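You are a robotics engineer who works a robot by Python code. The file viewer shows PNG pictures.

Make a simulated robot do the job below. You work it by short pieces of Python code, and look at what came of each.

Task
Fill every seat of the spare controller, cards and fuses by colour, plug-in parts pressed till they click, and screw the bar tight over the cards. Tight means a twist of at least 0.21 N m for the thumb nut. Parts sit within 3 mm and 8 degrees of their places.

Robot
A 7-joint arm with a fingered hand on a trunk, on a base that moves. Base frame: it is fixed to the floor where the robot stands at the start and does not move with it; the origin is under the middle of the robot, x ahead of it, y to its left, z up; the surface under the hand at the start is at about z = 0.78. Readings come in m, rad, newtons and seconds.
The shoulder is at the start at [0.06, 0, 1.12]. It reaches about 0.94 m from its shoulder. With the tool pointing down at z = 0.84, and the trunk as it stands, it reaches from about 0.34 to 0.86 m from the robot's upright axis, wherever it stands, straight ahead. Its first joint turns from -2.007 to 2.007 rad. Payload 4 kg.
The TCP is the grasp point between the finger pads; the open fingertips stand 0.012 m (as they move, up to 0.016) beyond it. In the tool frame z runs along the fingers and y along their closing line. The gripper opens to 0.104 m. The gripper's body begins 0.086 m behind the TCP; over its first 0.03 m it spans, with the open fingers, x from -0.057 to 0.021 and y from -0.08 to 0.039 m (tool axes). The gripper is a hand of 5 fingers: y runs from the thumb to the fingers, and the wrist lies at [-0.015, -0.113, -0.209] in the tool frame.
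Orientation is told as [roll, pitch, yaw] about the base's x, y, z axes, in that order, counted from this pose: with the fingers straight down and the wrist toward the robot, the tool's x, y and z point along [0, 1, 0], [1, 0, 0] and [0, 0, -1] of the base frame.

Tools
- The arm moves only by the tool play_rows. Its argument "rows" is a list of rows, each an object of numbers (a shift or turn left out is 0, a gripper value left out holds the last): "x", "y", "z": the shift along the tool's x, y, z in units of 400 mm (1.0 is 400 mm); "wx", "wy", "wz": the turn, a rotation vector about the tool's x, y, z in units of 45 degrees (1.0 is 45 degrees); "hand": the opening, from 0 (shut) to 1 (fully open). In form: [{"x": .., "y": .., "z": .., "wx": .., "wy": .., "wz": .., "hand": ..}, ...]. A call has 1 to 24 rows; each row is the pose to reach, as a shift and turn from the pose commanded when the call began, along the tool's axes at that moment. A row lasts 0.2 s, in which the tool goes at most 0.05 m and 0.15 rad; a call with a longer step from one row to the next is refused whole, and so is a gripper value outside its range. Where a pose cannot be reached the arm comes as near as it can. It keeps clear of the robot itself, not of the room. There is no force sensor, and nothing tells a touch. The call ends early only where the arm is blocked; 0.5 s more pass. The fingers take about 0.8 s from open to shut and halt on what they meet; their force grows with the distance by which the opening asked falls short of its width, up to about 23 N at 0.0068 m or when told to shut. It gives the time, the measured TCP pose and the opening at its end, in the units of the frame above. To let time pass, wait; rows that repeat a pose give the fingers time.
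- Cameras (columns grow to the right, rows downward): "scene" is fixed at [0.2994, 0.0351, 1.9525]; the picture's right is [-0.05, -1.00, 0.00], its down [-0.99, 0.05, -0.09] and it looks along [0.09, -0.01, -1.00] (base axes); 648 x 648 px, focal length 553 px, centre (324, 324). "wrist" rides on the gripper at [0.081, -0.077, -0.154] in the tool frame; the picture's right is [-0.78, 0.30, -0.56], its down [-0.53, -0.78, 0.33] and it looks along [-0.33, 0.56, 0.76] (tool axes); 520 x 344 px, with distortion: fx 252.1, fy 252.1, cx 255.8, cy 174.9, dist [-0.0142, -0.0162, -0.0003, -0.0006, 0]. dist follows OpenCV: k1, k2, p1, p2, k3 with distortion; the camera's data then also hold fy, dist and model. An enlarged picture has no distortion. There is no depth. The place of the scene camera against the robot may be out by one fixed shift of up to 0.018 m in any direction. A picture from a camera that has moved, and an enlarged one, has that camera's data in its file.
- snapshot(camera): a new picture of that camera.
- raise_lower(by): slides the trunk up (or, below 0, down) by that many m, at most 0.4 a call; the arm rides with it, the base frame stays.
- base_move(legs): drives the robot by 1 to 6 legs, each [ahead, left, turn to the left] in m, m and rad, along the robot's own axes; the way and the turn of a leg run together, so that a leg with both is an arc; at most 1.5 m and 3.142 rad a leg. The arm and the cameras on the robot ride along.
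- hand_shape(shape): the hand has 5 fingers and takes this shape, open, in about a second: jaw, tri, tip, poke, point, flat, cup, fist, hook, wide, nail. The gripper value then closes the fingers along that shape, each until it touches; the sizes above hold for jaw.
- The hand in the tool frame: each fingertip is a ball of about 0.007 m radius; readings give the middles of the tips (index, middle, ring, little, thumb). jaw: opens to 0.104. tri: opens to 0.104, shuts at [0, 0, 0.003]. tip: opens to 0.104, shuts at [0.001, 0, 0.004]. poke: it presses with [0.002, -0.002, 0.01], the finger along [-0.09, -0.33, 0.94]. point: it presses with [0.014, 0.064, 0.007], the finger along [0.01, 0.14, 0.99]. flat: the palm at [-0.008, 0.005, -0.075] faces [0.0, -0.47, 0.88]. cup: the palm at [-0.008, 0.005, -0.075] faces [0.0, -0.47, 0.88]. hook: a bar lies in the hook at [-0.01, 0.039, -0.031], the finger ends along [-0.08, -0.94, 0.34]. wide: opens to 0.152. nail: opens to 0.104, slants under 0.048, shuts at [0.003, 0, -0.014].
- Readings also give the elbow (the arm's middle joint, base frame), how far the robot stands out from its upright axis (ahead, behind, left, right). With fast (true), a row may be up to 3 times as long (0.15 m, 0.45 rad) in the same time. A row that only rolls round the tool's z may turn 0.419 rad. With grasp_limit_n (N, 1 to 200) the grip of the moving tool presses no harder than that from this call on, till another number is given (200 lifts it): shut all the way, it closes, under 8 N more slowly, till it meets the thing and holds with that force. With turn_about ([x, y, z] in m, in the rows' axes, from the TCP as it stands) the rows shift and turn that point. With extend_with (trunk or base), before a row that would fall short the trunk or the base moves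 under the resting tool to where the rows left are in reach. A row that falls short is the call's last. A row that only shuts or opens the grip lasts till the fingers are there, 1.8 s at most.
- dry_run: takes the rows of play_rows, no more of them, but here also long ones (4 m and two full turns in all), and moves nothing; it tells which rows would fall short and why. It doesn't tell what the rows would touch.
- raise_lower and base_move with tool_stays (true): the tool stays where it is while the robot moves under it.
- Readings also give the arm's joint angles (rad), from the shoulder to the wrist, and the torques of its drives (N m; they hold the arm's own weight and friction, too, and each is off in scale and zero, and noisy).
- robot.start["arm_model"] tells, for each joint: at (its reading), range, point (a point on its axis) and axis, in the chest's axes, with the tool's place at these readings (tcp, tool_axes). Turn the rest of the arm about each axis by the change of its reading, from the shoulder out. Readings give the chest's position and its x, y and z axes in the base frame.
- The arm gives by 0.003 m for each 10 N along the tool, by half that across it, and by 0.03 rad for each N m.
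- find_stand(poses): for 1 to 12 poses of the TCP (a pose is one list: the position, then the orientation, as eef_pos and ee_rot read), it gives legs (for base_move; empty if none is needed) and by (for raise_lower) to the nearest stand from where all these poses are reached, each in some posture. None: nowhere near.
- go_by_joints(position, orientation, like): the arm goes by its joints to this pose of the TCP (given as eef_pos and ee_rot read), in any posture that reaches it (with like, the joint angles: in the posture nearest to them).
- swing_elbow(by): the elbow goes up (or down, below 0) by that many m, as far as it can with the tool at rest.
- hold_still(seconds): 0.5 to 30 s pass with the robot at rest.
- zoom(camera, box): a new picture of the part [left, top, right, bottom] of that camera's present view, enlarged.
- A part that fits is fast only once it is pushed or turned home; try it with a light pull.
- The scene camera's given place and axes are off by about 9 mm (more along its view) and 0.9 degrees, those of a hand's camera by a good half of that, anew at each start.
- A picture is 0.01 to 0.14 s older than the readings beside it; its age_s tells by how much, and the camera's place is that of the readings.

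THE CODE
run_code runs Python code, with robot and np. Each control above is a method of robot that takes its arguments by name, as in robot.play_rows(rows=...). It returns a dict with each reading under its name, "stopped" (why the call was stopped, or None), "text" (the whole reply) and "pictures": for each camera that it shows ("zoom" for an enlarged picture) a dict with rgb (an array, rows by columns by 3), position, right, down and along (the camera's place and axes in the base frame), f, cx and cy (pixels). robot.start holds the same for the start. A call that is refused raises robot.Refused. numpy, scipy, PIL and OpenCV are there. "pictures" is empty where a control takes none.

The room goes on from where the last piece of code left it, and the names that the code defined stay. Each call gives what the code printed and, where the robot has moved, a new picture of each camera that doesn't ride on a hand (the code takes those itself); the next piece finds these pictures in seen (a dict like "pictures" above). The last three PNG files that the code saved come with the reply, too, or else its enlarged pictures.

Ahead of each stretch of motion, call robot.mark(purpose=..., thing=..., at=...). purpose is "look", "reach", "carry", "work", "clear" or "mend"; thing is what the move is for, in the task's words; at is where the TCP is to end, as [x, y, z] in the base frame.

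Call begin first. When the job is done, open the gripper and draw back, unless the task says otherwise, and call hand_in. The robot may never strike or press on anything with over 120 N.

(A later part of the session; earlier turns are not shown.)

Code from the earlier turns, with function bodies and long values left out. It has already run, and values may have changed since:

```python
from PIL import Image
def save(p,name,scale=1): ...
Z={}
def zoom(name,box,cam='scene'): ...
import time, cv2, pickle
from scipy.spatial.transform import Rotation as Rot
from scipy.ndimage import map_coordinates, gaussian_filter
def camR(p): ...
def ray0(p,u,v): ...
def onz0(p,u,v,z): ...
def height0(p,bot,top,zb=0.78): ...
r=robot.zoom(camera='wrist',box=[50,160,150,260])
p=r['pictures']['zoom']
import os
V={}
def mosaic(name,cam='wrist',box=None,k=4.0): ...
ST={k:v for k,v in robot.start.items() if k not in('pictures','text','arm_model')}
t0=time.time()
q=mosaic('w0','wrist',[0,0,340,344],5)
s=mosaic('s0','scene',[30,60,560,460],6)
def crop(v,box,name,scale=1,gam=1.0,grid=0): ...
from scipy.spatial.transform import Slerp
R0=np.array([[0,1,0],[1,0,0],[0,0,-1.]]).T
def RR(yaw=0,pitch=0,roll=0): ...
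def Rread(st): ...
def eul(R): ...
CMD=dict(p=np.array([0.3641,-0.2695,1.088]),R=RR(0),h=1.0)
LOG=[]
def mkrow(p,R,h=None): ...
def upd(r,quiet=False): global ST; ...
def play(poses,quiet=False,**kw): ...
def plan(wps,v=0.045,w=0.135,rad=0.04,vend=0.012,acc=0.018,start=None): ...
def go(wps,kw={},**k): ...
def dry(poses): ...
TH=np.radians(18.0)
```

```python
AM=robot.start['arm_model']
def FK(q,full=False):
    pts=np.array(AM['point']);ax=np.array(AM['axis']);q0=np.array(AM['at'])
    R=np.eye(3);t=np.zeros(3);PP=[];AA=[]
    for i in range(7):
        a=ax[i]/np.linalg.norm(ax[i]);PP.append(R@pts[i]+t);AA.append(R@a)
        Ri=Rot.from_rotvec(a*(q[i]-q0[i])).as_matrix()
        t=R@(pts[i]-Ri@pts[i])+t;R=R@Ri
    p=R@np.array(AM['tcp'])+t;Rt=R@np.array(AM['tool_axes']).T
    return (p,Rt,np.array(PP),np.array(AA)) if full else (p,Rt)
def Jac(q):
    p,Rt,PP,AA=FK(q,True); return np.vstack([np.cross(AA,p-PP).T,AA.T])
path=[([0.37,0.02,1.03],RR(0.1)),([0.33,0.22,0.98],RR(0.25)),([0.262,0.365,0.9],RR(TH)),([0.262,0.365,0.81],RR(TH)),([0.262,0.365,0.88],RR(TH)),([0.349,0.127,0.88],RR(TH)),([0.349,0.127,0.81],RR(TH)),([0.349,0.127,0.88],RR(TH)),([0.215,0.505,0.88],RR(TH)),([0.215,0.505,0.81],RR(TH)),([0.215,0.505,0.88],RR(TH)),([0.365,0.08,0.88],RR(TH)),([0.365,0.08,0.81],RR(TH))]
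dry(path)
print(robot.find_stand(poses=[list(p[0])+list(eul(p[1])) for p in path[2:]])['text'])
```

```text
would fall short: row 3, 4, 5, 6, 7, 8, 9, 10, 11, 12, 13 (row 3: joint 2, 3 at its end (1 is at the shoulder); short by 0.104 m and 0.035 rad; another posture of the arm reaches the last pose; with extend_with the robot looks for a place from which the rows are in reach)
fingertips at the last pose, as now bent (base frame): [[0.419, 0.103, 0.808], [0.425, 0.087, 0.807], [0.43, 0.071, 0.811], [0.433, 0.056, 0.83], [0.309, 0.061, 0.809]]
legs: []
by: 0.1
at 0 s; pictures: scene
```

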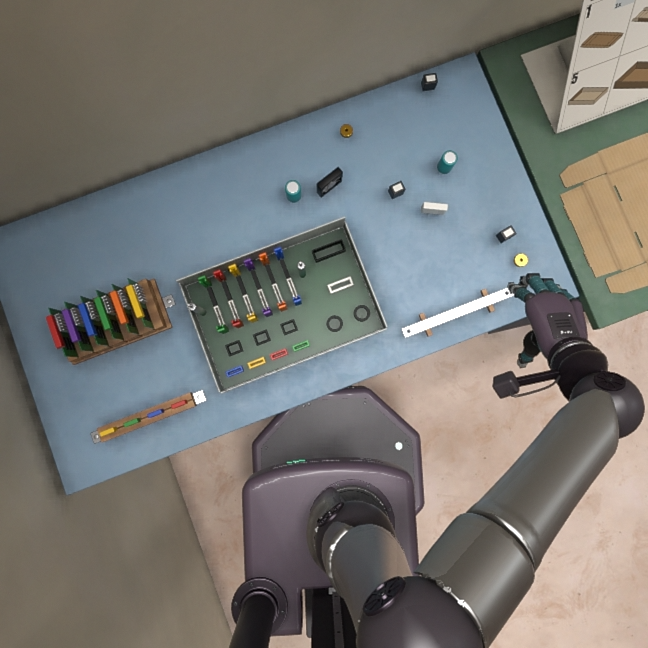

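```python
QR=np.array(AM['range']); QM=QR.mean(1); QH=(QR[:,1]-QR[:,0])/2
def IK(p,R,q,chest,wq=0.02,it=60):
    q=np.array(q,float); pc=np.array(p)-np.array(chest)
    for i in range(it):
        pp,Rt=FK(q); e=np.r_[pc-pp,Rot.from_matrix(R@Rt.T).as_rotvec()]
        J=Jac(q); Jp=J.T@np.linalg.inv(J@J.T+1e-4*np.eye(6))
        g=-((q-QM)/QH)**5/QH
        dq=Jp@e+(np.eye(7)-Jp@J)@g*0.15*(i<it-8)
        dq*=min(1,0.2/max(1e-9,np.abs(dq).max())); q=np.clip(q+dq,QR[:,0],QR[:,1])
    return q,np.linalg.norm(e[:3]),np.linalg.norm(e[3:])
def simpath(path,dz,q=None):
    q=np.array(q if q is not None else ST['joint angles']); ch=np.array([0,0,1.12+dz])
    for p,R in path:
        q,e1,e2=IK(p,R,q,ch); el=FK(q,True)[2][3]+ch
        print(np.round(p,2),q.round(2),'margin %.2f'%np.minimum(q-QR[:,0],QR[:,1]-q).min(),'err %.3f %.3f'%(e1,e2),'elbow',el.round(2))
for dz in(0.1,0.2):
    print(dz); simpath(path,dz)
```

```text
0.1
[0.37 0.02 1.03] [-0.54  0.23 -0.6   2.56  2.5   0.33 -2.56] margin 0.09 err 0.000 0.000 elbow [0.13 0.04 1.56]
[0.33 0.22 0.98] [-1.76  0.83 -1.02  2.43  2.52  0.37 -1.65] margin 0.19 err 0.000 0.000 elbow [0.01 0.25 1.46]
[0.26 0.36 0.9 ] [-1.95  1.12 -0.81  2.1   2.44  0.14 -1.12] margin 0.00 err 0.016 0.037 elbow [-0.06  0.29  1.37]
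[0.26 0.36 0.81] [-1.95  1.43 -0.76  1.97  2.68  0.24 -1.13] margin 0.00 err 0.021 0.051 elbow [-0.07  0.32  1.27]
[0.26 0.36 0.88] [-1.95  1.19 -0.81  2.08  2.5   0.17 -1.12] margin 0.00 err 0.018 0.044 elbow [-0.06  0.3   1.35]
[0.35 0.13 0.88] [-1.51  1.53 -0.93  2.44  2.78  1.09 -1.66] margin 0.08 err 0.000 0.000 elbow [0.08 0.35 1.24]
[0.35 0.13 0.81] [-1.52  1.72 -0.78  2.31  2.86  1.08 -1.65] margin 0.00 err 0.028 0.129 elbow [0.08 0.35 1.17]
[0.35 0.13 0.88] [-1.47  1.48 -0.91  2.44  2.79  1.07 -1.73] margin 0.07 err 0.000 0.000 elbow [0.09 0.35 1.25]
[0.22 0.5  0.88] [-1.59  1.04 -0.17  1.64  1.99 -0.49 -0.89] margin 0.37 err 0.000 0.000 elbow [0.05 0.3  1.4 ]
[0.22 0.5  0.81] [-1.38  1.21  0.1   1.55  1.61 -0.66 -0.66] margin 0.58 err 0.000 0.000 elbow [0.12 0.32 1.34]
[0.22 0.5  0.88] [-1.21  1.06  0.33  1.64  1.59 -0.81 -0.78] margin 0.75 err 0.000 0.000 elbow [0.17 0.29 1.39]
[0.36 0.08 0.88] [-0.25  0.93 -0.09  2.43 -0.17 -0.87  0.06] margin 0.22 err 0.000 0.000 elbow [0.33 0.07 1.43]
[0.36 0.08 0.81] [-0.24  1.2  -0.07  2.3  -0.13 -1.01  0.03] margin 0.36 err 0.000 0.000 elbow [0.38 0.08 1.35]
0.2
[0.37 0.02 1.03] [-0.71  0.91 -0.72  2.52  2.67  0.89 -2.4 ] margin 0.14 err 0.000 0.000 elbow [0.27 0.18 1.54]
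[0.33 0.22 0.98] [-1.76  1.33 -0.88  2.33  2.76  0.64 -1.49] margin 0.10 err 0.000 0.000 elbow [-0.    0.33  1.4 ]
[0.26 0.36 0.9 ] [-1.95  1.46 -0.75  1.95  2.7   0.24 -1.13] margin 0.00 err 0.021 0.051 elbow [-0.07  0.32  1.36]
[0.26 0.36 0.81] [-1.95  1.73 -0.72  1.76  2.81  0.25 -1.05] margin 0.00 err 0.029 0.069 elbow [-0.07  0.32  1.26]
[0.26 0.36 0.88] [-1.95  1.52 -0.74  1.91  2.73  0.25 -1.11] margin 0.00 err 0.023 0.055 elbow [-0.07  0.32  1.34]
[0.35 0.13 0.88] [-1.57  1.83 -0.75  2.25  2.86  1.07 -1.6 ] margin 0.00 err 0.042 0.196 elbow [0.06 0.34 1.23]
[0.35 0.13 0.81] [-1.43  1.87 -0.61  2.09  2.86  1.03 -1.82] margin 0.00 err 0.071 0.341 elbow [0.11 0.33 1.22]
[0.35 0.13 0.88] [-1.5   1.77 -0.72  2.25  2.86  1.07 -1.69] margin 0.00 err 0.043 0.202 elbow [0.08 0.34 1.25]
[0.22 0.5  0.88] [-1.67  1.32 -0.28  1.5   1.98 -0.38 -0.73] margin 0.28 err 0.000 0.000 elbow [0.03 0.34 1.41]
[0.22 0.5  0.81] [-1.44  1.48  0.03  1.34  1.57 -0.6  -0.55] margin 0.52 err 0.000 0.000 elbow [0.11 0.35 1.35]
[0.22 0.5  0.88] [-1.27  1.31  0.25  1.5   1.46 -0.76 -0.62] margin 0.68 err 0.000 0.000 elbow [0.16 0.32 1.41]
[0.36 0.08 0.88] [-0.47  1.34 -0.24  2.23 -0.14 -1.07  0.29] margin 0.42 err 0.000 0.000 elbow [0.36 0.16 1.4 ]
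[0.36 0.08 0.81] [-0.46  1.55 -0.2   2.05 -0.09 -1.1   0.27] margin 0.60 err 0.000 0.000 elbow [0.37 0.15 1.33]
at 0 s; pictures: none, as the robot has not moved
```

```python
A=np.array([0.38,0.02,1.03])
robot.mark(purpose='reach',thing='red fuse',at=[0.262,0.365,0.82])
r=robot.hand_shape(shape='tri'); print(r['text'])
r=robot.raise_lower(by=0.15,tool_stays=True); print(r['text'])
qA,e1,e2=IK(A,RR(0.1),[-0.1,0.8,0,2.4,0,-0.8,0],[0,0,1.27]); print(qA,e1,e2)
r=robot.go_by_joints(position=A.tolist(),orientation=[0,0,0.1],like=qA.tolist()); print(r['text'])
CMD['p']=A.copy(); CMD['R']=RR(0.1); upd(r)
q=mosaic('wA','wrist',[0,0,400,344],4); crop('wA',[0,0,1600,1376],'a.png',0.75,0.8,100)
print(q['position'])
```

```text
time: 0.9
eef_pos: [0.3636, -0.2695, 1.0876]
ee_rot: [0.0, 0.002, 0.0]
finger_gap: 0.1021
shape: tri
fingertips: [[0.0092, 0.0579, 0.0026], [-0.0094, 0.0587, 0.0037], [-0.025, -0.0077, -0.0501], [-0.0366, -0.0095, -0.0562], [-0.0001, -0.0588, 0.0028]]
joint angles: [0.902, 0.106, -0.086, 1.972, 0.763, 0.827, -1.449]
joint torques: [-0.24, -9.11, -0.11, -7.62, 0.66, -0.08, 0.05]
elbow: [0.0826, -0.0322, 1.4651]
trunk travel left (down, up): [-0.7, 0.29]
robot x, y, heading: [-0.001, -0.004, -0.002]
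stands out: [0.441, 0.276, 0.276, 0.335]
chest position: [-0.0011, -0.0005, 1.1208]
chest axes: [[1.0, 0.0, -0.0005], [0.0, 1.0, 0.0001], [0.0005, -0.0001, 1.0]]
time: 3.7
eef_pos: [0.3639, -0.2694, 1.0876]
ee_rot: [0.002, 0.002, 0.0]
finger_gap: 0.1021
shape: tri
fingertips: [[0.0092, 0.0579, 0.0026], [-0.0094, 0.0587, 0.0037], [-0.0255, -0.007, -0.0547], [-0.0364, -0.0082, -0.061], [0.0, -0.0601, 0.0017]]
joint angles: [1.005, 0.435, 0.028, 2.114, 1.23, 0.546, -2.058]
joint torques: [0.22, -12.38, 0.73, -4.66, 0.47, 0.4, 0.07]
elbow: [0.1402, -0.1221, 1.5877]
trunk travel left (down, up): [-0.85, 0.14]
robot x, y, heading: [-0.001, -0.004, -0.002]
stands out: [0.441, 0.276, 0.276, 0.344]
chest position: [0.0016, -0.0011, 1.2706]
chest axes: [[1.0, 0.0, -0.0007], [0.0, 1.0, 0.0004], [0.0007, -0.0004, 1.0]]
[ 0.0266  0.454  -0.0039  2.5277 -0.1706 -0.4874  0.0481] 1.1236938283130691e-16 8.121740160734215e-16
time: 6.8
eef_pos: [0.3807, 0.021, 1.0288]
ee_rot: [0.001, 0.001, 0.098]
finger_gap: 0.1021
shape: tri
fingertips: [[0.0092, 0.0579, 0.0026], [-0.0094, 0.0587, 0.0037], [-0.0255, -0.007, -0.0547], [-0.0364, -0.0082, -0.061], [0.0, -0.0601, 0.0017]]
joint angles: [0.023, 0.456, -0.002, 2.529, -0.161, -0.489, 0.044]
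joint torques: [-0.17, -9.53, 0.27, -2.54, 0.01, -0.9, 0.15]
elbow: [0.2155, -0.0029, 1.5862]
trunk travel left (down, up): [-0.85, 0.14]
robot x, y, heading: [-0.001, -0.004, -0.002]
stands out: [0.459, 0.276, 0.276, 0.276]
chest position: [0.0014, 0.0007, 1.2701]
chest axes: [[1.0, 0.0, -0.001], [0.0, 1.0, -0.0007], [0.001, 0.0007, 1.0]]
t 6.8 pos [0.3807, 0.021, 1.0288] rot [0.001, 0.001, 0.098] err mm [ 0.7  1.  -1.2] mrad [ 1.  1. -2.] gap 0.1021 stopped None tq [-0.17, -9.53, 0.27, -2.54, 0.01, -0.9, 0.15]
[0.2965 0.0968 1.1831]
at 7 s; pictures: scene, a.png
```

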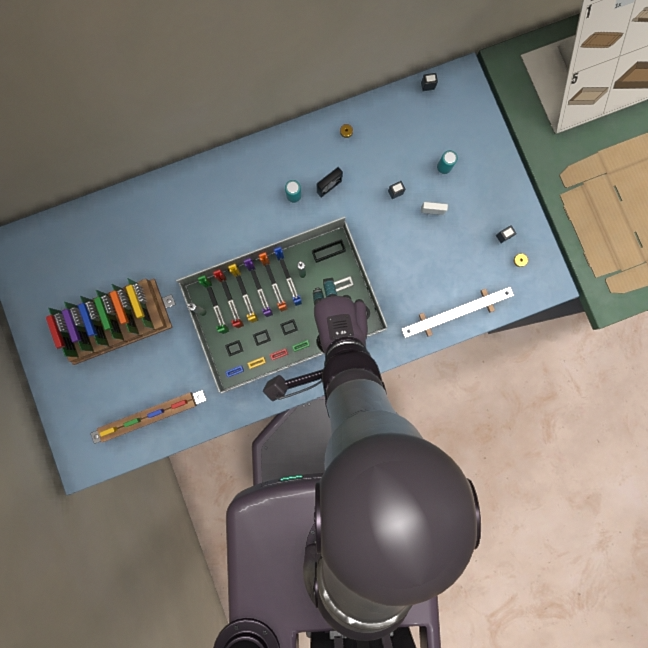

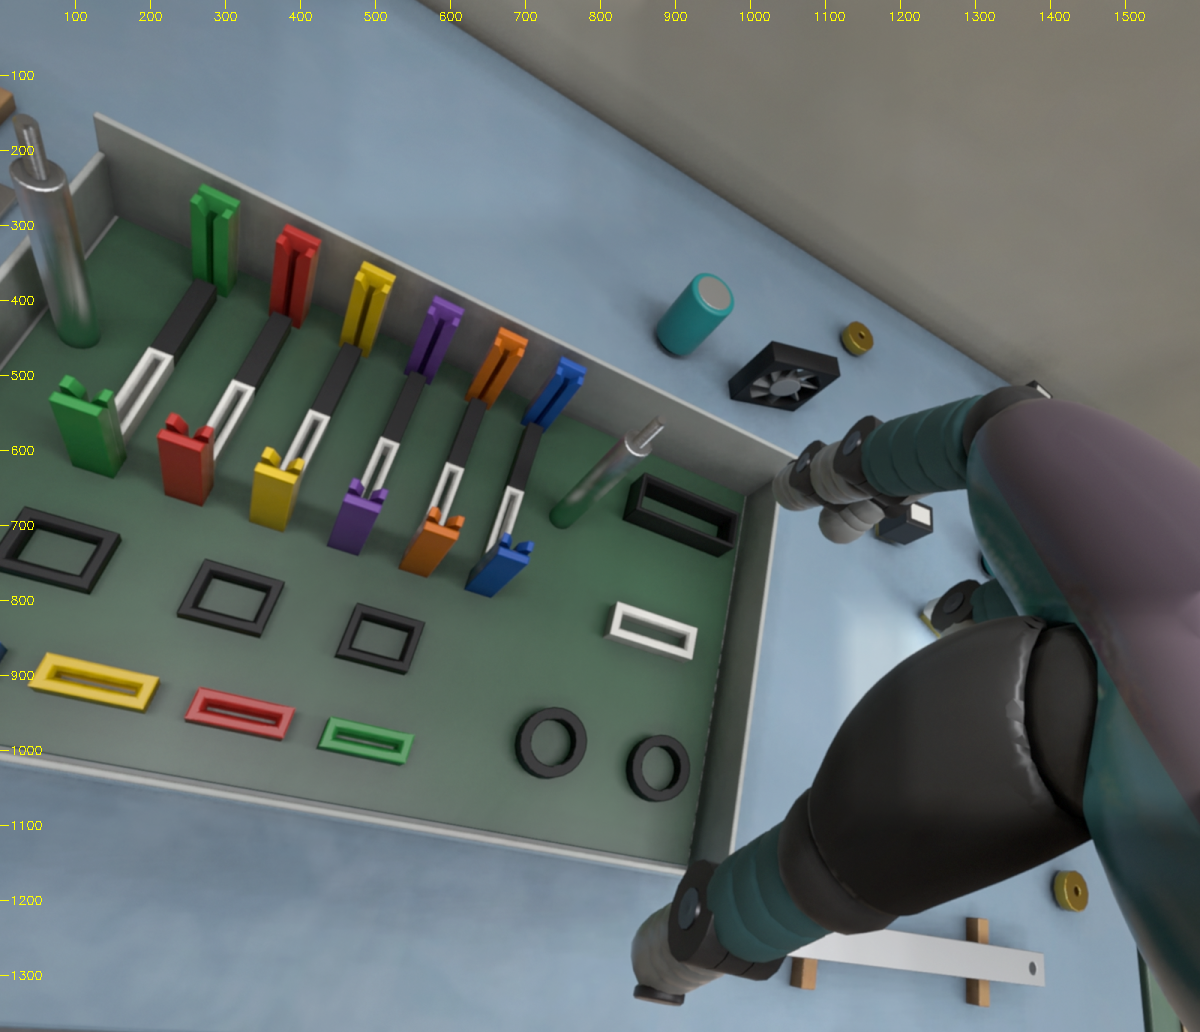

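```python
pl=plan([([0.30,0.27,0.97],RR(TH),0.45)])
dry(pl[-1:]+[(np.array([0.262,0.365,0.88]),RR(TH))]+[(np.array(p[0]),p[1]) for p in path[3:]])
```

```text
every row is in reach
fingertips at the last pose, as now bent (base frame): [[0.417, 0.106, 0.807], [0.424, 0.09, 0.806], [0.366, 0.054, 0.865], [0.369, 0.043, 0.872], [0.308, 0.061, 0.808]]
at 7 s; pictures: scene
```

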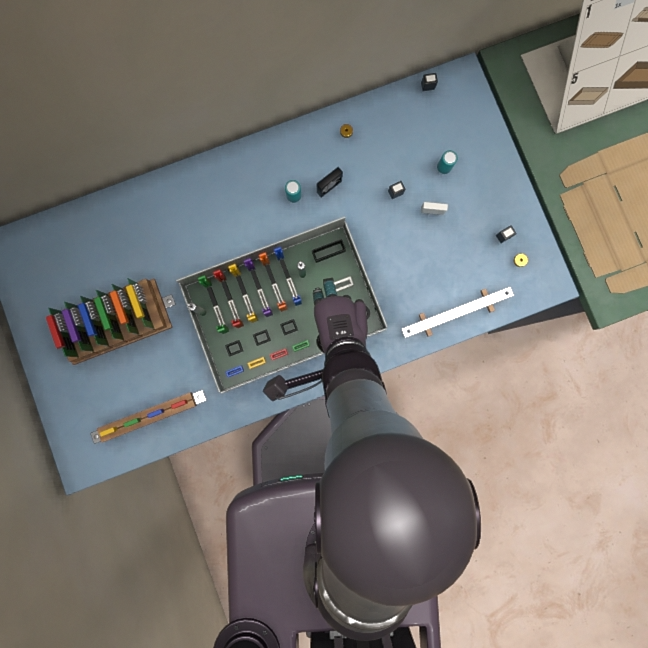

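```python
s=mosaic('sA','scene',[380,220,560,350],6)
r=play(pl); print(r['text'])
q=mosaic('wB','wrist',[0,0,400,344],4); crop('wB',[0,0,1600,1376],'a.png',0.75,0.8,100)
print(q['position'])
```

```text
t 9.7 pos [0.3015, 0.2693, 0.9715] rot [-0.004, 0.005, 0.311] err mm [ 1.5 -0.7  1.5] mrad [-5.  4. -3.] gap 0.046 stopped None tq [0.29, -13.95, 0.46, -1.15, -0.16, -0.92, 0.14]
time: 9.7
eef_pos: [0.3015, 0.2693, 0.9715]
ee_rot: [-0.004, 0.005, 0.311]
finger_gap: 0.046
shape: tri
fingertips: [[0.0079, 0.0305, 0.0042], [-0.0093, 0.03, 0.0044], [-0.0255, -0.007, -0.0547], [-0.0364, -0.0082, -0.061], [-0.0006, -0.0319, 0.0029]]
joint angles: [-0.869, 0.738, 0.141, 2.34, 0.815, -0.656, -0.194]
joint torques: [0.29, -13.95, 0.46, -1.15, -0.16, -0.92, 0.14]
elbow: [0.211, 0.1798, 1.5287]
joints allow a turn about the tool's z of: [5.411, -4.712]
trunk travel left (down, up): [-0.85, 0.14]
robot x, y, heading: [-0.001, -0.004, -0.002]
stands out: [0.369, 0.276, 0.304, 0.276]
chest position: [0.0005, 0.0022, 1.27]
chest axes: [[1.0, 0.0, -0.0008], [0.0, 1.0, -0.0017], [0.0008, 0.0017, 1.0]]
[0.2045 0.3234 1.1247]
at 10 s; pictures: scene, a.png
```

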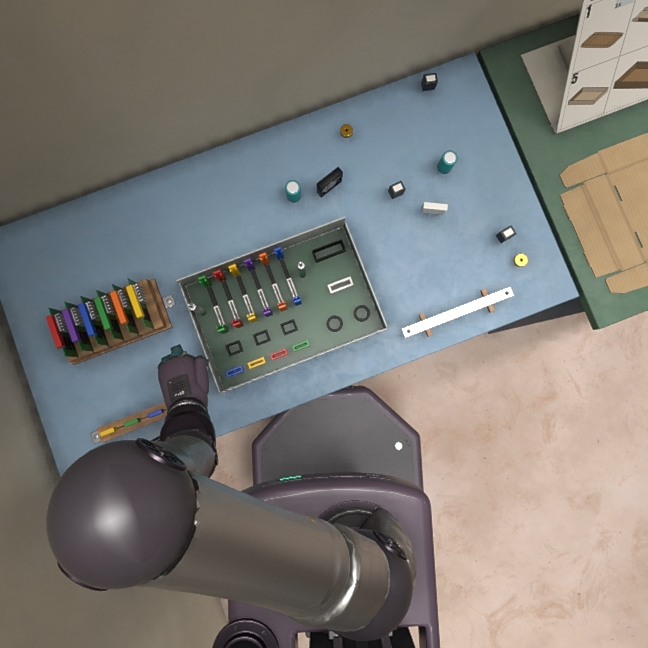

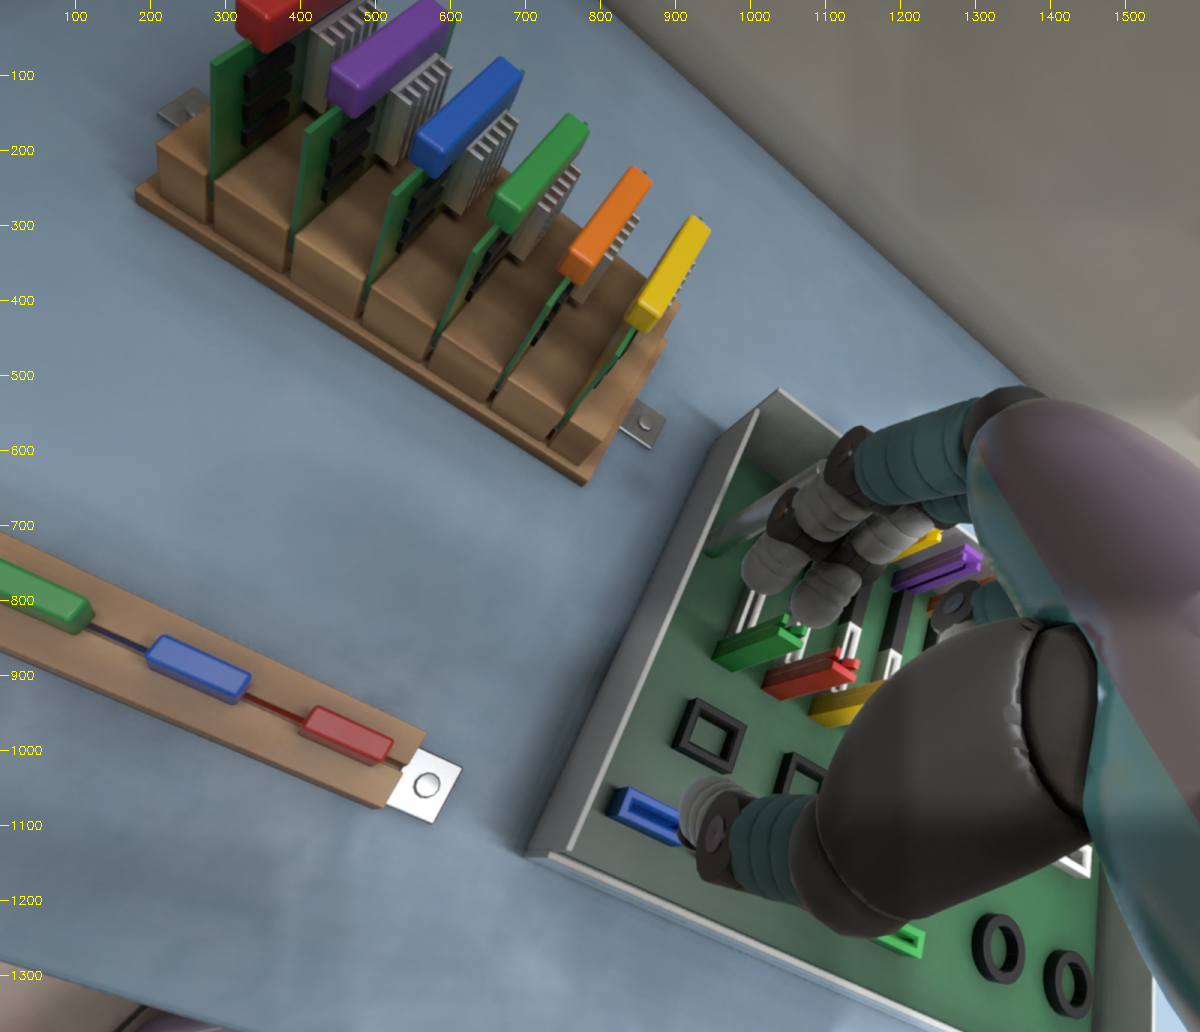

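```python
lib=r'''
P={}; PRI={}
def par(n,v,s=None):
    P[n]=float(v)
    if s is not None: PRI[n]=(float(v),s)
def rv(r): return cv2.Rodrigues(np.asarray(r,float).reshape(3,1))[0]
def lg(R): return cv2.Rodrigues(R)[0].ravel()
class Tr(dict):
    def __init__(s,d): s.d=d; s.used=set()
    def __getitem__(s,k): s.used.add(k); return s.d[k]
def v3(P,n): return np.array([P[n+'0'],P[n+'1'],P[n+'2']])
def par3(n,v=(0,0,0),s=None):
    for i in range(3): par(n+str(i),v[i],s[i] if isinstance(s,(list,tuple)) else s)
def vkey(v): return 'S' if V[v]['cam']=='scene' else V[v].get('key',v)
def campose(P,v):
    k=vkey(v); q=V[v]
    if 'R' not in q: q['R']=camR(q)
    return q['position']+v3(P,k+'.t'), rv(v3(P,k+'.r'))@q['R']
def proj(P,v,X,cp=None):
    c,R=cp or campose(P,v); q=V[v]; Y=(np.asarray(X)-c)@R
    return np.stack([Y[...,0]/Y[...,2]*q['f']+q['cx'],Y[...,1]/Y[...,2]*q['f']+q['cy']],-1)
def ray(v,u,w):
    c,R=campose(P,v); q=V[v]; d=R@np.array([(u-q['cx'])/q['f'],(w-q['cy'])/q['f'],1]); return c,d/np.linalg.norm(d)
def onz(v,u,w,z):
    c,d=ray(v,u,w); return c+d*(z-c[2])/d[2]
def tri(obs):
    A=np.zeros((3,3));b=np.zeros(3)
    for v,u,w in obs:
        c,d=ray(v,u,w);M=np.eye(3)-np.outer(d,d);A+=M;b+=M@c
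    return np.linalg.solve(A,b)
def mount(P): return MT0+v3(P,'M.t'), rv(v3(P,'M.r'))@MR0
def toolpose(P,v):
    c,R=campose(P,v); mt,mR=mount(P); Rt=R@mR.T; return c-Rt@mt,Rt
FAC={}   # name -> (function(P)->residuals, robust)
def solve(free,facs=None,it=8,verbose=False,cov=False):
    facs=[FAC[k] for k in (facs if facs is not None else FAC)]
    free=list(free); idx={n:i for i,n in enumerate(free)}; fs=[]
    for f,rob in facs:
        t=Tr(P); f(t); u=[n for n in t.used if n in idx]
        if u: fs.append((f,rob,u))
    for k in range(it):
        H=np.eye(len(free))*1e-3;g=np.zeros(len(free));cost=0
        for f,rob,u in fs:
            r=f(P)
            if len(r)==0: continue
            J=np.empty((len(r),len(u)))
            for j,n in enumerate(u):
                o=P[n];P[n]=o+1e-6;J[:,j]=(f(P)-r)/1e-6;P[n]=o
            w=1/(1+(r/rob)**2) if rob else np.ones(len(r))
            ii=[idx[n] for n in u];H[np.ix_(ii,ii)]+=J.T@(J*w[:,None]);g[ii]+=J.T@(w*r);cost+=(w*r*r).sum()
        for n,i in idx.items():
            if n in PRI: m,s=PRI[n];H[i,i]+=1/s**2;g[i]+=(P[n]-m)/s**2
        d=-np.linalg.solve(H,g)
        for n,i in idx.items(): P[n]+=d[i]
        if verbose: print(k,cost,np.abs(d).max())
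        if np.abs(d).max()<2e-6: break
    if cov: return dict(zip(free,np.sqrt(np.diag(np.linalg.inv(H)))))
def names(*pre): return [n for n in P if n.startswith(pre)]
def addview(v,cmd=None):
    q=V[v]; q['R']=camR(q); k=vkey(v)
    if k+'.t0' in P: return
    if q['cam']=='scene':
        par3('S.t',s=0.012); par3('S.r',s=0.012); return
    mt,mR=mount(P); Rt=q['R']@MR0.T; pt=q['position']-Rt@MT0
    q['tool']=(pt,Rt); q['cmd']=cmd
    par3(k+'.t',pt+Rt@mt-q['position']); par3(k+'.r',lg(Rt@mR@q['R'].T))
    def f(P,v=v):
        p,R=toolpose(P,v); pt,Rt=V[v]['tool']
        return np.r_[(p-pt)/0.001,lg(R@Rt.T)/0.003]
    FAC['pose:'+k]=(f,0)
'''
exec(lib)
for v in('w0','wA','wB'):
    st=V[v]['state']; Rt=Rread(st); print(Rt.T@(V[v]['position']-st['eef_pos']), (Rt.T@camR(V[v])).T.ravel())
MT0=np.array([0.081,-0.077,-0.154])
MR0=Rot.from_matrix([Rread(V[v]['state']).T@camR(V[v]) for v in('w0','wA','wB')]).mean().as_matrix()
par3('M.t',s=0.004);par3('M.r',s=0.007)
for v in('s0','sA','w0','wA','wB'): addview(v)
def sc(z,u,w):
    q=Z[z];s=V['s0'];k=s['f']/q['f']; return ('s0',(u-q['cx'])*k+s['cx'],(w-q['cy'])*k+s['cy'])
a=lambda u,w:('wA',u/.75,w/.75); b=lambda u,w:('wB',u/.75,w/.75); o=lambda u,w:('w0',u,w)
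PT={
'yFL':[sc('c3',226,408),a(47,653)],'yFR':[sc('c3',323,372),a(159,678)],
'rFL':[sc('c3',360,357),a(199,688)],'rFR':[sc('c3',456,321),a(295,708)],
'gFL':[sc('c3',492,306),a(331,718)],'gFR':[sc('c3',587,270),a(414,735)],'gNR':[sc('c3',600,304),a(404,762),b(922,957)],
'bFL':[sc('c3',93,461),b(632,787)],
'r1FL':[sc('c3',90,301),a(24,508),b(701,699)],'r1FR':[sc('c3',176,269),a(121,535),b(746,715)],
'r2FL':[sc('c3',256,238),a(206,560),b(797,753)],'r2FR':[sc('c3',340,207),a(284,582)],
'r3FL':[sc('c3',420,175),a(357,604)],'r3FR':[sc('c3',503,144),a(425,622)],
'wFL':[sc('c2',285,422),a(618,602),o(105,489)],'wFR':[sc('c2',422,369),a(697,627),o(313,556)],'wNR':[sc('c2',442,417),a(693,655),o(291,604),b(1091,876)],'wNL':[sc('c2',304,471),a(610,632),o(76,538)],
'fFL':[sc('c2',190,212),a(647,474),o(189,273)],'fFR':[sc('c2',371,143),o(435,370)],'fNR':[sc('c2',396,207),o(411,424)],'fNL':[sc('c2',215,277),o(157,329),a(637,502)],
'wallR':[sc('c2',391,12),o(535,259)],'wallL':[sc('c1',7,242),a(95,114),b(780,389)],
'st1':[sc('c1',83,390),a(25,121)],'st2':[sc('c2',123,286),a(659,421)],
'nutF':[sc('p1',459,120),o(833,145),a(861,334)],'nutN':[sc('p3',429,299),o(1225,1069),a(1074,890)],
'barR':[sc('p3',341,498),o(1094,1175),a(1033,968)],
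'rel1':[sc('p2',166,346),o(893,422),a(920,514)],'cap2':[sc('p2',480,165),o(1171,487)],'cap1':[sc('p1',137,463),a(714,294)],
'rel2':[sc('p3',351,135),o(1238,910)],'rel3':[sc('p4',329,289),o(1235,275)],
'tabF':[sc('f1',594,155),b(462,769)],'tabN':[sc('f1',613,209),b(432,824)],
'rtF':[sc('rk2',521,207),b(665,423)],'rtN':[sc('rk2',543,268),b(650,448)],
'ring2':[sc('c2',491,588),a(659,767),o(187,773)],
'fanb':[sc('p1',432,431),o(665,259)],'fant':[sc('p1',410,338),o(688,125)],
}
def addpt(n,obs,s=1.2):
    par3('pt.'+n+'.',tri(obs))
    FAC['pt:'+n]=(lambda P,n=n,obs=obs: np.concatenate([(proj(P,v,v3(P,'pt.'+n+'.'))-[u,w])/s for v,u,w in obs]),2.5)
for n,obs in PT.items(): addpt(n,obs)
sd=solve(list(P),it=30,cov=True)
for k in('S.t','S.r','M.t','M.r'): print(k,v3(P,k),v3(sd,k))
for v in('w0','wA','wB'): print(v,FAC['pose:'+v][0](P))
for n in PT: print(n,v3(P,'pt.'+n+'.'),(FAC['pt:'+n][0](P)*1.2).round(1))
```

```text
[ 0.0809 -0.0764 -0.1562] [-0.7759  0.2969 -0.5566 -0.5354 -0.7765  0.3322 -0.3336  0.5558  0.7614]
[ 0.0838 -0.0765 -0.1541] [-0.7751  0.2979 -0.5571 -0.5357 -0.7775  0.3295 -0.335   0.5539  0.7622]
[ 0.0806 -0.0766 -0.1531] [-0.7767  0.2956 -0.5562 -0.534  -0.7773  0.3326 -0.334   0.5553  0.7616]
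S.t [ 0.003   0.0066 -0.0178] [0.006  0.0048 0.0048]
S.r [-0.009   0.0062  0.0027] [0.0034 0.006  0.0034]
M.t [-0.0001  0.0019 -0.002 ] [0.0036 0.0037 0.0038]
M.r [-0.0022 -0.0018  0.    ] [0.0055 0.0031 0.0036]
w0 [-0.1162  0.3878 -0.3267  0.8649  0.3509  0.2728]
wA [ 0.4961 -1.2464  0.4712 -0.6783 -0.4492  0.0298]
wB [-0.4007  0.8125 -0.0208 -0.2107 -0.0872 -0.3296]
yFL [0.3292 0.1843 0.8135] [-0.1  0.2  0.1 -0.1]
yFR [0.3395 0.1509 0.8174] [-0.2  0.1  0.2  0. ]
rFL [0.3442 0.139  0.8099] [-0.3  0.1  0.2  0.1]
rFR [0.3547 0.1061 0.8141] [-1.2 -0.3  0.6  0.9]
gFL [0.3589 0.0931 0.8119] [ 1.   0.4 -0.5 -0.9]
gFR [0.3697 0.0608 0.813 ] [-0.2 -0.2  0.1  0.3]
gNR [0.3581 0.0573 0.8141] [-1.4 -0.8  0.6  0.9 -0.2  0.4]
bFL [0.3138 0.2294 0.8144] [-0.2 -0.3 -0.   0.3]
r1FL [0.3673 0.2287 0.8101] [ 1.5  1.1  0.1 -1.3 -0.5 -0.3]
r1FR [0.3777 0.2007 0.8059] [-0.9 -0.8 -0.   0.5  0.2 14. ]
r2FL [0.3861 0.1718 0.8098] [ 1.5  0.4 -0.4 -0.7 -0.1 -0.5]
r2FR [0.3953 0.1437 0.8101] [-0.6  0.2  0.5  0.3]
r3FL [0.4051 0.1157 0.8074] [ 1.   0.  -0.6 -0.6]
r3FR [0.414  0.0872 0.8112] [-0.1 -0.   0.1  0.1]
wFL [0.4796 0.0149 0.8132] [ 0.6 -0.3 -0.1 -0.6 -0.4  0.3]
wFR [ 0.4958 -0.0326  0.8126] [-0.3 -0.7  0.   1.1 -0.2 -0.1]
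wNR [ 0.4787 -0.0383  0.8125] [-0.7 -0.1 -1.5  4.   0.9 -0.7  0.6  0.1]
wNL [0.4624 0.0096 0.8129] [-0.3 -0.3  0.1  0.7  0.  -0.1]
fFL [0.5514 0.0433 0.8228] [ 1.7  0.6 -1.3 -2.4  0.2 -0.1]
fFR [ 0.5725 -0.0189  0.8226] [-0.1  0.1  0.2 -0.1]
fNR [ 0.55   -0.0262  0.822 ] [-0.3  0.4  0.4 -0.1]
fNL [0.5292 0.0364 0.8217] [ 0.2 -0.6 -0.1 -0.5 -0.6  6.9]
wallR [ 0.6082 -0.0263  0.8571] [ 0.7 -0.7 -0.9  0.2]
wallL [0.4974 0.3131 0.8546] [ 0.   0.8  0.7 -0.3 -0.4 -0.4]
st1 [0.4383 0.2736 0.9242] [ 0.4 -0.5 -0.3  0.1]
st2 [0.507  0.0656 0.923 ] [-0.4 -0.1  0.3  0.4]
nutF [ 0.8116 -0.0425  0.8021] [-0.1 -0.2 -0.3 -0.1  0.2  0.5]
nutN [ 0.5153 -0.3924  0.7999] [-0.  -0.4 -0.7  0.7  0.6 -0.3]
barR [ 0.446  -0.3538  0.8067] [ 0.3  0.7  0.1 -0.4 -0.1 -0.4]
rel1 [ 0.6723 -0.1389  0.8282] [-0.3  0.2  0.2  0.4  0.4 -0.5]
cap2 [ 0.7235 -0.246   0.8476] [-0.   0.   0.1  0. ]
cap1 [0.6778 0.0753 0.8455] [ 0.4  0.  -0.3 -0.4]
rel2 [ 0.5677 -0.3596  0.8283] [ 0.  0. -0. -0.]
rel3 [ 0.9036 -0.223   0.8284] [-0.2  0.1  0.4  0.1]
tabF [0.2793 0.2827 0.7846] [ 0.2  0.2  0.  -0.2]
tabN [0.2576 0.2758 0.7848] [ 0.3  0.4  0.1 -0.4]
rtF [0.4805 0.34   0.7856] [ 0.9  0.3 -0.3 -1.2]
rtN [0.4588 0.3333 0.7872] [-1.4 -0.4  0.4  2.1]
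ring2 [ 0.4192 -0.0516  0.8097] [-1.6  0.9  1.5 -0.7  0.3  0.7]
fanb [ 0.7035 -0.0278  0.7905] [ 0.5 -0.4 -0.7  0.1]
fant [ 0.7167 -0.0187  0.8453] [ 0.1 -0.1 -0.1  0. ]
at 10 s; pictures: none, as the robot has not moved
```

```python
lib2=r'''
def Rz(a): c,s=np.cos(a),np.sin(a); return np.array([[c,-s,0],[s,c,0],[0,0,1.]])
def frameC(P,n='C'):  # local (u right, v away, z up); yaw = heading of v
    return np.array([P[n+'.x'],P[n+'.y'],0.]),Rz(P[n+'.a']-np.pi/2)
def toL(X,n='C'): o,R=frameC(P,n); return (np.asarray(X)-o)@R
def toW(L,n='C'): o,R=frameC(P,n); return np.asarray(L)@R.T+o
_BC={}
def _boxs(ns):
    if ns not in _BC:
        X=[];T=[];N1=[];N2=[];E=np.eye(3)
        for k in range(3):
            i,j=(k+1)%3,(k+2)%3
            for s1 in(-1,1):
                for s2 in(-1,1):
                    for t in (np.arange(ns[k])+0.5)/ns[k]*1.7-0.85:
                        X.append(E[k]*t+E[i]*s1+E[j]*s2);T.append(E[k]);N1.append(E[i]*s1);N2.append(E[j]*s2)
        _BC[ns]=tuple(map(np.array,(X,T,N1,N2)))
    return _BC[ns]
def _off(X,T,Nm,c,r):
    n=np.cross(T,X-c);n/=np.linalg.norm(n,axis=1)[:,None]+1e-12;n*=np.sign((n*Nm).sum(1))[:,None];return X+r*n
SH={}
def geo(P,s,c):
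    "returns X,T,Nout,sil mask (local->world)"
    d=SH[s]; o,R,dim=d['f'](P); cl=(c-o)@R; k=d['k']
    if k=='box':
        X,T,N1,N2=_boxs(d['ns']); r=dim[3] if len(dim)>3 else 0
        X=X*(np.array(dim[:3])/2-r); m=(((cl-X)*N1).sum(1)>0)!=(((cl-X)*N2).sum(1)>0); Nm=N1+N2
        if r: X=_off(X,T,Nm,cl,r)
        if 'keep' in d: m=m&d['keep'](_boxs(d['ns'])[0],T,cl)
    elif k=='rect':
        X,T,N1,N2=_boxs(d['ns'][:2]+(0,)); sel=X[:,2]>0; X=X[sel]*[dim[0]/2,dim[1]/2,0];T=T[sel];Nm=(N1+N2)[sel]*[1,1,0];m=np.ones(len(X),bool)
        if 'keep' in d: m=m&d['keep'](X,T,cl)
    elif k=='circ':
        a=np.arange(d['ns'])/d['ns']*2*np.pi; Nm=np.c_[np.cos(a),np.sin(a),0*a];X=Nm*dim[0]/2;T=np.c_[-np.sin(a),np.cos(a),0*a];m=np.ones(len(X),bool)
    elif k=='cyl':
        n,nz=d['ns']; r=dim[2] if len(dim)>2 else 0; a=np.arange(n)/n*2*np.pi; Rr=dim[0]/2-r;h=dim[1]/2-r
        N=np.c_[np.cos(a),np.sin(a),0*a];T0=np.c_[-np.sin(a),np.cos(a),0*a];ez=np.array([0,0,1.])
        b=np.arctan2(cl[1],cl[0]);e=np.arccos(min(1,Rr/np.hypot(cl[0],cl[1])));t=((np.arange(nz)+.5)/nz*1.8-.9)[:,None]*ez*h
        n1=np.array([np.cos(b+e),np.sin(b+e),0]);n2=np.array([np.cos(b-e),np.sin(b-e),0])
        X=np.vstack([N*Rr+ez*h,N*Rr-ez*h,n1*Rr+t,n2*Rr+t]);T=np.vstack([T0,T0,np.tile(ez,(2*nz,1))]);Nm=np.vstack([N+ez,N-ez,np.tile(n1,(nz,1)),np.tile(n2,(nz,1))])
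        fr=((cl-N*Rr)*N).sum(1)>0; m=np.r_[fr!=(cl[2]>h),fr!=(cl[2]<-h),np.ones(2*nz,bool)&(e>0.3)]
        if r: X=_off(X,T,Nm,cl,r)
        if 'keep' in d: m=m&d['keep'](X/[1,1,h],T,cl)
    return X@R.T+o,T@R.T,Nm@R.T,m
def occl(X,c,skip,occ,pad=0.0004):
    hid=np.zeros(len(X),bool)
    for s in occ:
        d=SH[s]
        if s in skip or d['k'] not in('box','cyl'): continue
        o,R,dim=d['f'](P); h=np.array(dim[:3] if d['k']=='box' else [dim[0]*.9,dim[0]*.9,dim[1]])/2+pad
        a=(c-o)@R;D=(X-c)@R;D[np.abs(D)<1e-12]=1e-12
        t1=(-h-a)/D;t2=(h-a)/D;tn=np.minimum(t1,t2).max(1);tf=np.maximum(t1,t2).min(1)
        hid|=(tn<tf)&(tn<1-0.002/np.linalg.norm(D,axis=1))&(tf>0)
    return hid
def fimg(v):
    q=V[v]
    if 'g' not in q: q['g']=cv2.GaussianBlur((q['rgb'].astype(np.float32)/255)**0.8*255,(0,0),0.8)
    return q['g']
OBS={}; OCC=[]
def measure(v,s,sr=5,thr=2.0,sig=0.6,occ=None,facname=None):
    cp=campose(P,v);c=cp[0];X,T,Nm,m=geo(P,s,c);q=V[v]
    m=m&(((X-c)@cp[1])[:,2]>0.03)&~occl(X,c,[s]+SH[s].get('skip',[]),OCC if occ is None else occ)
    x=proj(P,v,X,cp);t=proj(P,v,X+T*1e-4,cp)-x;tl=np.linalg.norm(t,axis=1);t/=tl[:,None]+1e-12;n=np.c_[t[:,1],-t[:,0]]
    H,Wd=q['rgb'].shape[:2];m&=(x[:,0]>sr+8)&(x[:,0]<Wd-sr-8)&(x[:,1]>sr+8)&(x[:,1]<H-sr-8)&(tl>0.25*1e-4*q['f']/np.linalg.norm(X-c,axis=1))
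    if 'mask' in q:
        xi=np.clip(x.astype(int),0,[Wd-1,H-1]);m&=~q['mask'][xi[:,1],xi[:,0]]
    ii=np.where(m)[0]; key=facname or 'e:%s:%s'%(v,s)
    if len(ii)<2: FAC.pop(key,None);OBS.pop(key,None);return 0
    x,t,n=x[ii],t[ii],n[ii];ss=np.arange(-sr-1.5,sr+1.51,0.25);g=fimg(v);pr=0
    for dt in(-1.5,0,1.5):
        xy=(x[:,None]+n[:,None]*ss[None,:,None]+t[:,None]*dt-0.5).astype(np.float32)
        pr=pr+np.stack([map_coordinates(g[...,ch],[xy[...,1],xy[...,0]],order=1) for ch in range(3)],-1)/3
    G=np.linalg.norm(pr[:,8:]-pr[:,:-8],axis=2)/2; G=gaussian_filter(G,(0,2),mode='nearest'); s2=ss[4:-4]
    pk=np.zeros_like(G,bool);pk[:,1:-1]=(G[:,1:-1]>G[:,:-2])&(G[:,1:-1]>=G[:,2:])
    sco=np.where(pk,np.sqrt(G)*np.exp(-0.5*(s2/(0.8*sr))**2),0);j=sco.argmax(1).clip(1,len(s2)-2);ar=np.arange(len(j))
    ok=(sco.max(1)>0)&(G[ar,j]>thr);de=G[ar,j-1]-2*G[ar,j]+G[ar,j+1]
    off=s2[j]+0.25*np.clip(0.5*(G[ar,j-1]-G[ar,j+1])/np.where(de==0,1,de),-1,1)
    mm=(x+n*off[:,None])[ok];ii=ii[ok];n=n[ok]
    if len(ii)<2: FAC.pop(key,None);OBS.pop(key,None);return 0
    def f(P):
        cp=campose(P,v);return ((proj(P,v,geo(P,s,cp[0])[0][ii],cp)-mm)*n).sum(1)/sig
    FAC[key]=(f,1.5);OBS[key]=(v,s,mm,sig);return len(ii)
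def overlay(v,box,name,shapes,scale=2,gam=0.7,obs=True):
    im=crop(v,box,None,scale,gam).copy();c=campose(P,v)[0];o=np.array([int(box[0]),int(box[1])])
    for s in shapes:
        X,T,Nm,m=geo(P,s,c);x=(proj(P,v,X[m])-o)*scale-0.5
        for p_ in x:
            if np.abs(p_).max()<1e4: cv2.circle(im,(int(p_[0]*8),int(p_[1]*8)),10,(255,0,255),-1,cv2.LINE_AA,3)
        k='e:%s:%s'%(v,s)
        if obs and k in OBS:
            for p_ in (OBS[k][2]-o)*scale-0.5: cv2.circle(im,(int(p_[0]*8),int(p_[1]*8)),7,(255,255,0),-1,cv2.LINE_AA,3)
    if name: Image.fromarray(im).save(name)
    return im
def around(v,X,r):
    x=proj(P,v,np.array(X));return [x[0]-r,x[1]-r,x[0]+r,x[1]+r]
def tile(ims,name,nc=None):
    nc=nc or len(ims);h=max(i.shape[0] for i in ims);w=max(i.shape[1] for i in ims);nr=-(-len(ims)//nc)
    o=np.zeros((nr*h,nc*w,3),np.uint8)
    for k,i in enumerate(ims): o[k//nc*h:k//nc*h+i.shape[0],k%nc*w:k%nc*w+i.shape[1]]=i
    Image.fromarray(o).save(name)
def stats(pre='e:'):
    for k in FAC:
        if k.startswith(pre):
            r=FAC[k][0](P)*OBS[k][3];print(k,len(r),'med|r| %.2f'%np.median(np.abs(r)),'in %.2f'%np.mean(np.abs(r)<1))
def ortho(v,z,ub,vb,name,res=0.00025,n='C',gam=0.7,grid=0.01):
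    us=np.arange(ub[0],ub[1],res)+res/2;vs=np.arange(vb[1],vb[0],-res)-res/2;U,W_=np.meshgrid(us,vs)
    x=(proj(P,v,toW(np.stack([U,W_,U*0+z],-1),n))-0.5).astype(np.float32)
    im=cv2.remap(V[v]['rgb'],x[...,0],x[...,1],cv2.INTER_CUBIC);im=(255*(im/255.)**gam).astype(np.uint8)
    for u in np.arange(np.ceil(ub[0]/grid),ub[1]/grid)*grid:
        X=int((u-ub[0])/res);cv2.line(im,(X,0),(X,8),(255,255,0),1);cv2.putText(im,'%d'%round(u*1000),(X-10,20),0,0.35,(255,255,0),1)
    for u in np.arange(np.ceil(vb[0]/grid),vb[1]/grid)*grid:
        X=int((vb[1]-u)/res);cv2.line(im,(0,X),(8,X),(255,255,0),1);cv2.putText(im,'%d'%round(u*1000),(10,X+4),0,0.35,(255,255,0),1)
    if name: Image.fromarray(im).save(name)
    return im
'''
exec(lib2)
par('C.x',0.45);par('C.y',0.13);par('C.a',np.radians(18.1))
for n in PT: print(n,(toL(v3(P,'pt.'+n+'.'))*1000).round(1))
ortho('s0',0.811,[-0.19,0.19],[-0.14,0.14],'a.png',0.00028)
ortho('wA',0.811,[-0.19,0.19],[-0.14,0.14],'b.png',0.00028)
```

```text
yFL [-89.2 -98.  813.5]
yFR [-54.2 -98.5 817.4]
rFL [-41.4 -97.8 809.9]
rFR [ -6.9 -98.1 814.1]
gFL [  6.8 -98.  811.9]
gFR [ 40.8 -97.9 813. ]
gNR [  40.5 -109.9  814.1]
bFL [-136.8  -98.5  814.4]
r1FL [-119.5  -47.9  810.1]
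r1FR [-89.6 -46.8 805.9]
r2FL [-59.6 -47.7 809.8]
r2FR [-30.  -47.7 810.1]
r3FL [ -0.4 -47.1 807.4]
r3FR [ 29.4 -47.5 811.2]
wFL [118.6  -7.7 813.2]
wFR [168.8  -7.  812.6]
wNR [168.9 -25.  812.5]
wNL [118.3 -25.6 812.9]
fFL [113.9  69.4 822.8]
fFR [179.5  70.2 822.6]
fNR [179.5  46.5 822. ]
fNL [113.6  46.2 821.7]
wallR [197.7 101.8 857.1]
wallL [-159.3  101.9  854.6]
st1 [-140.1   33.5  924.2]
st2 [ 78.9  34.2 923. ]
nutF [276.3 290.1 802.1]
nutN [ 516.8 -100.2  799.9]
barR [ 458.6 -154.1  806.7]
rel1 [324.6 127.8 828.2]
cap2 [442.4 143.2 847.6]
cap1 [122.7 199.5 845.5]
rel2 [501.9 -40.2 828.3]
rel3 [476.5 321.5 828.4]
tabF [-198.2 -114.8  784.6]
tabN [-198.4 -137.6  784.8]
rtF [-190.1   94.2  785.6]
rtN [-190.5   71.5  787.2]
ring2 [163.  -85.7 809.7]
fanb [228.8 191.9 790.5]
fant [224.2 207.4 845.3]
at 10 s; pictures: a.png, b.png
```

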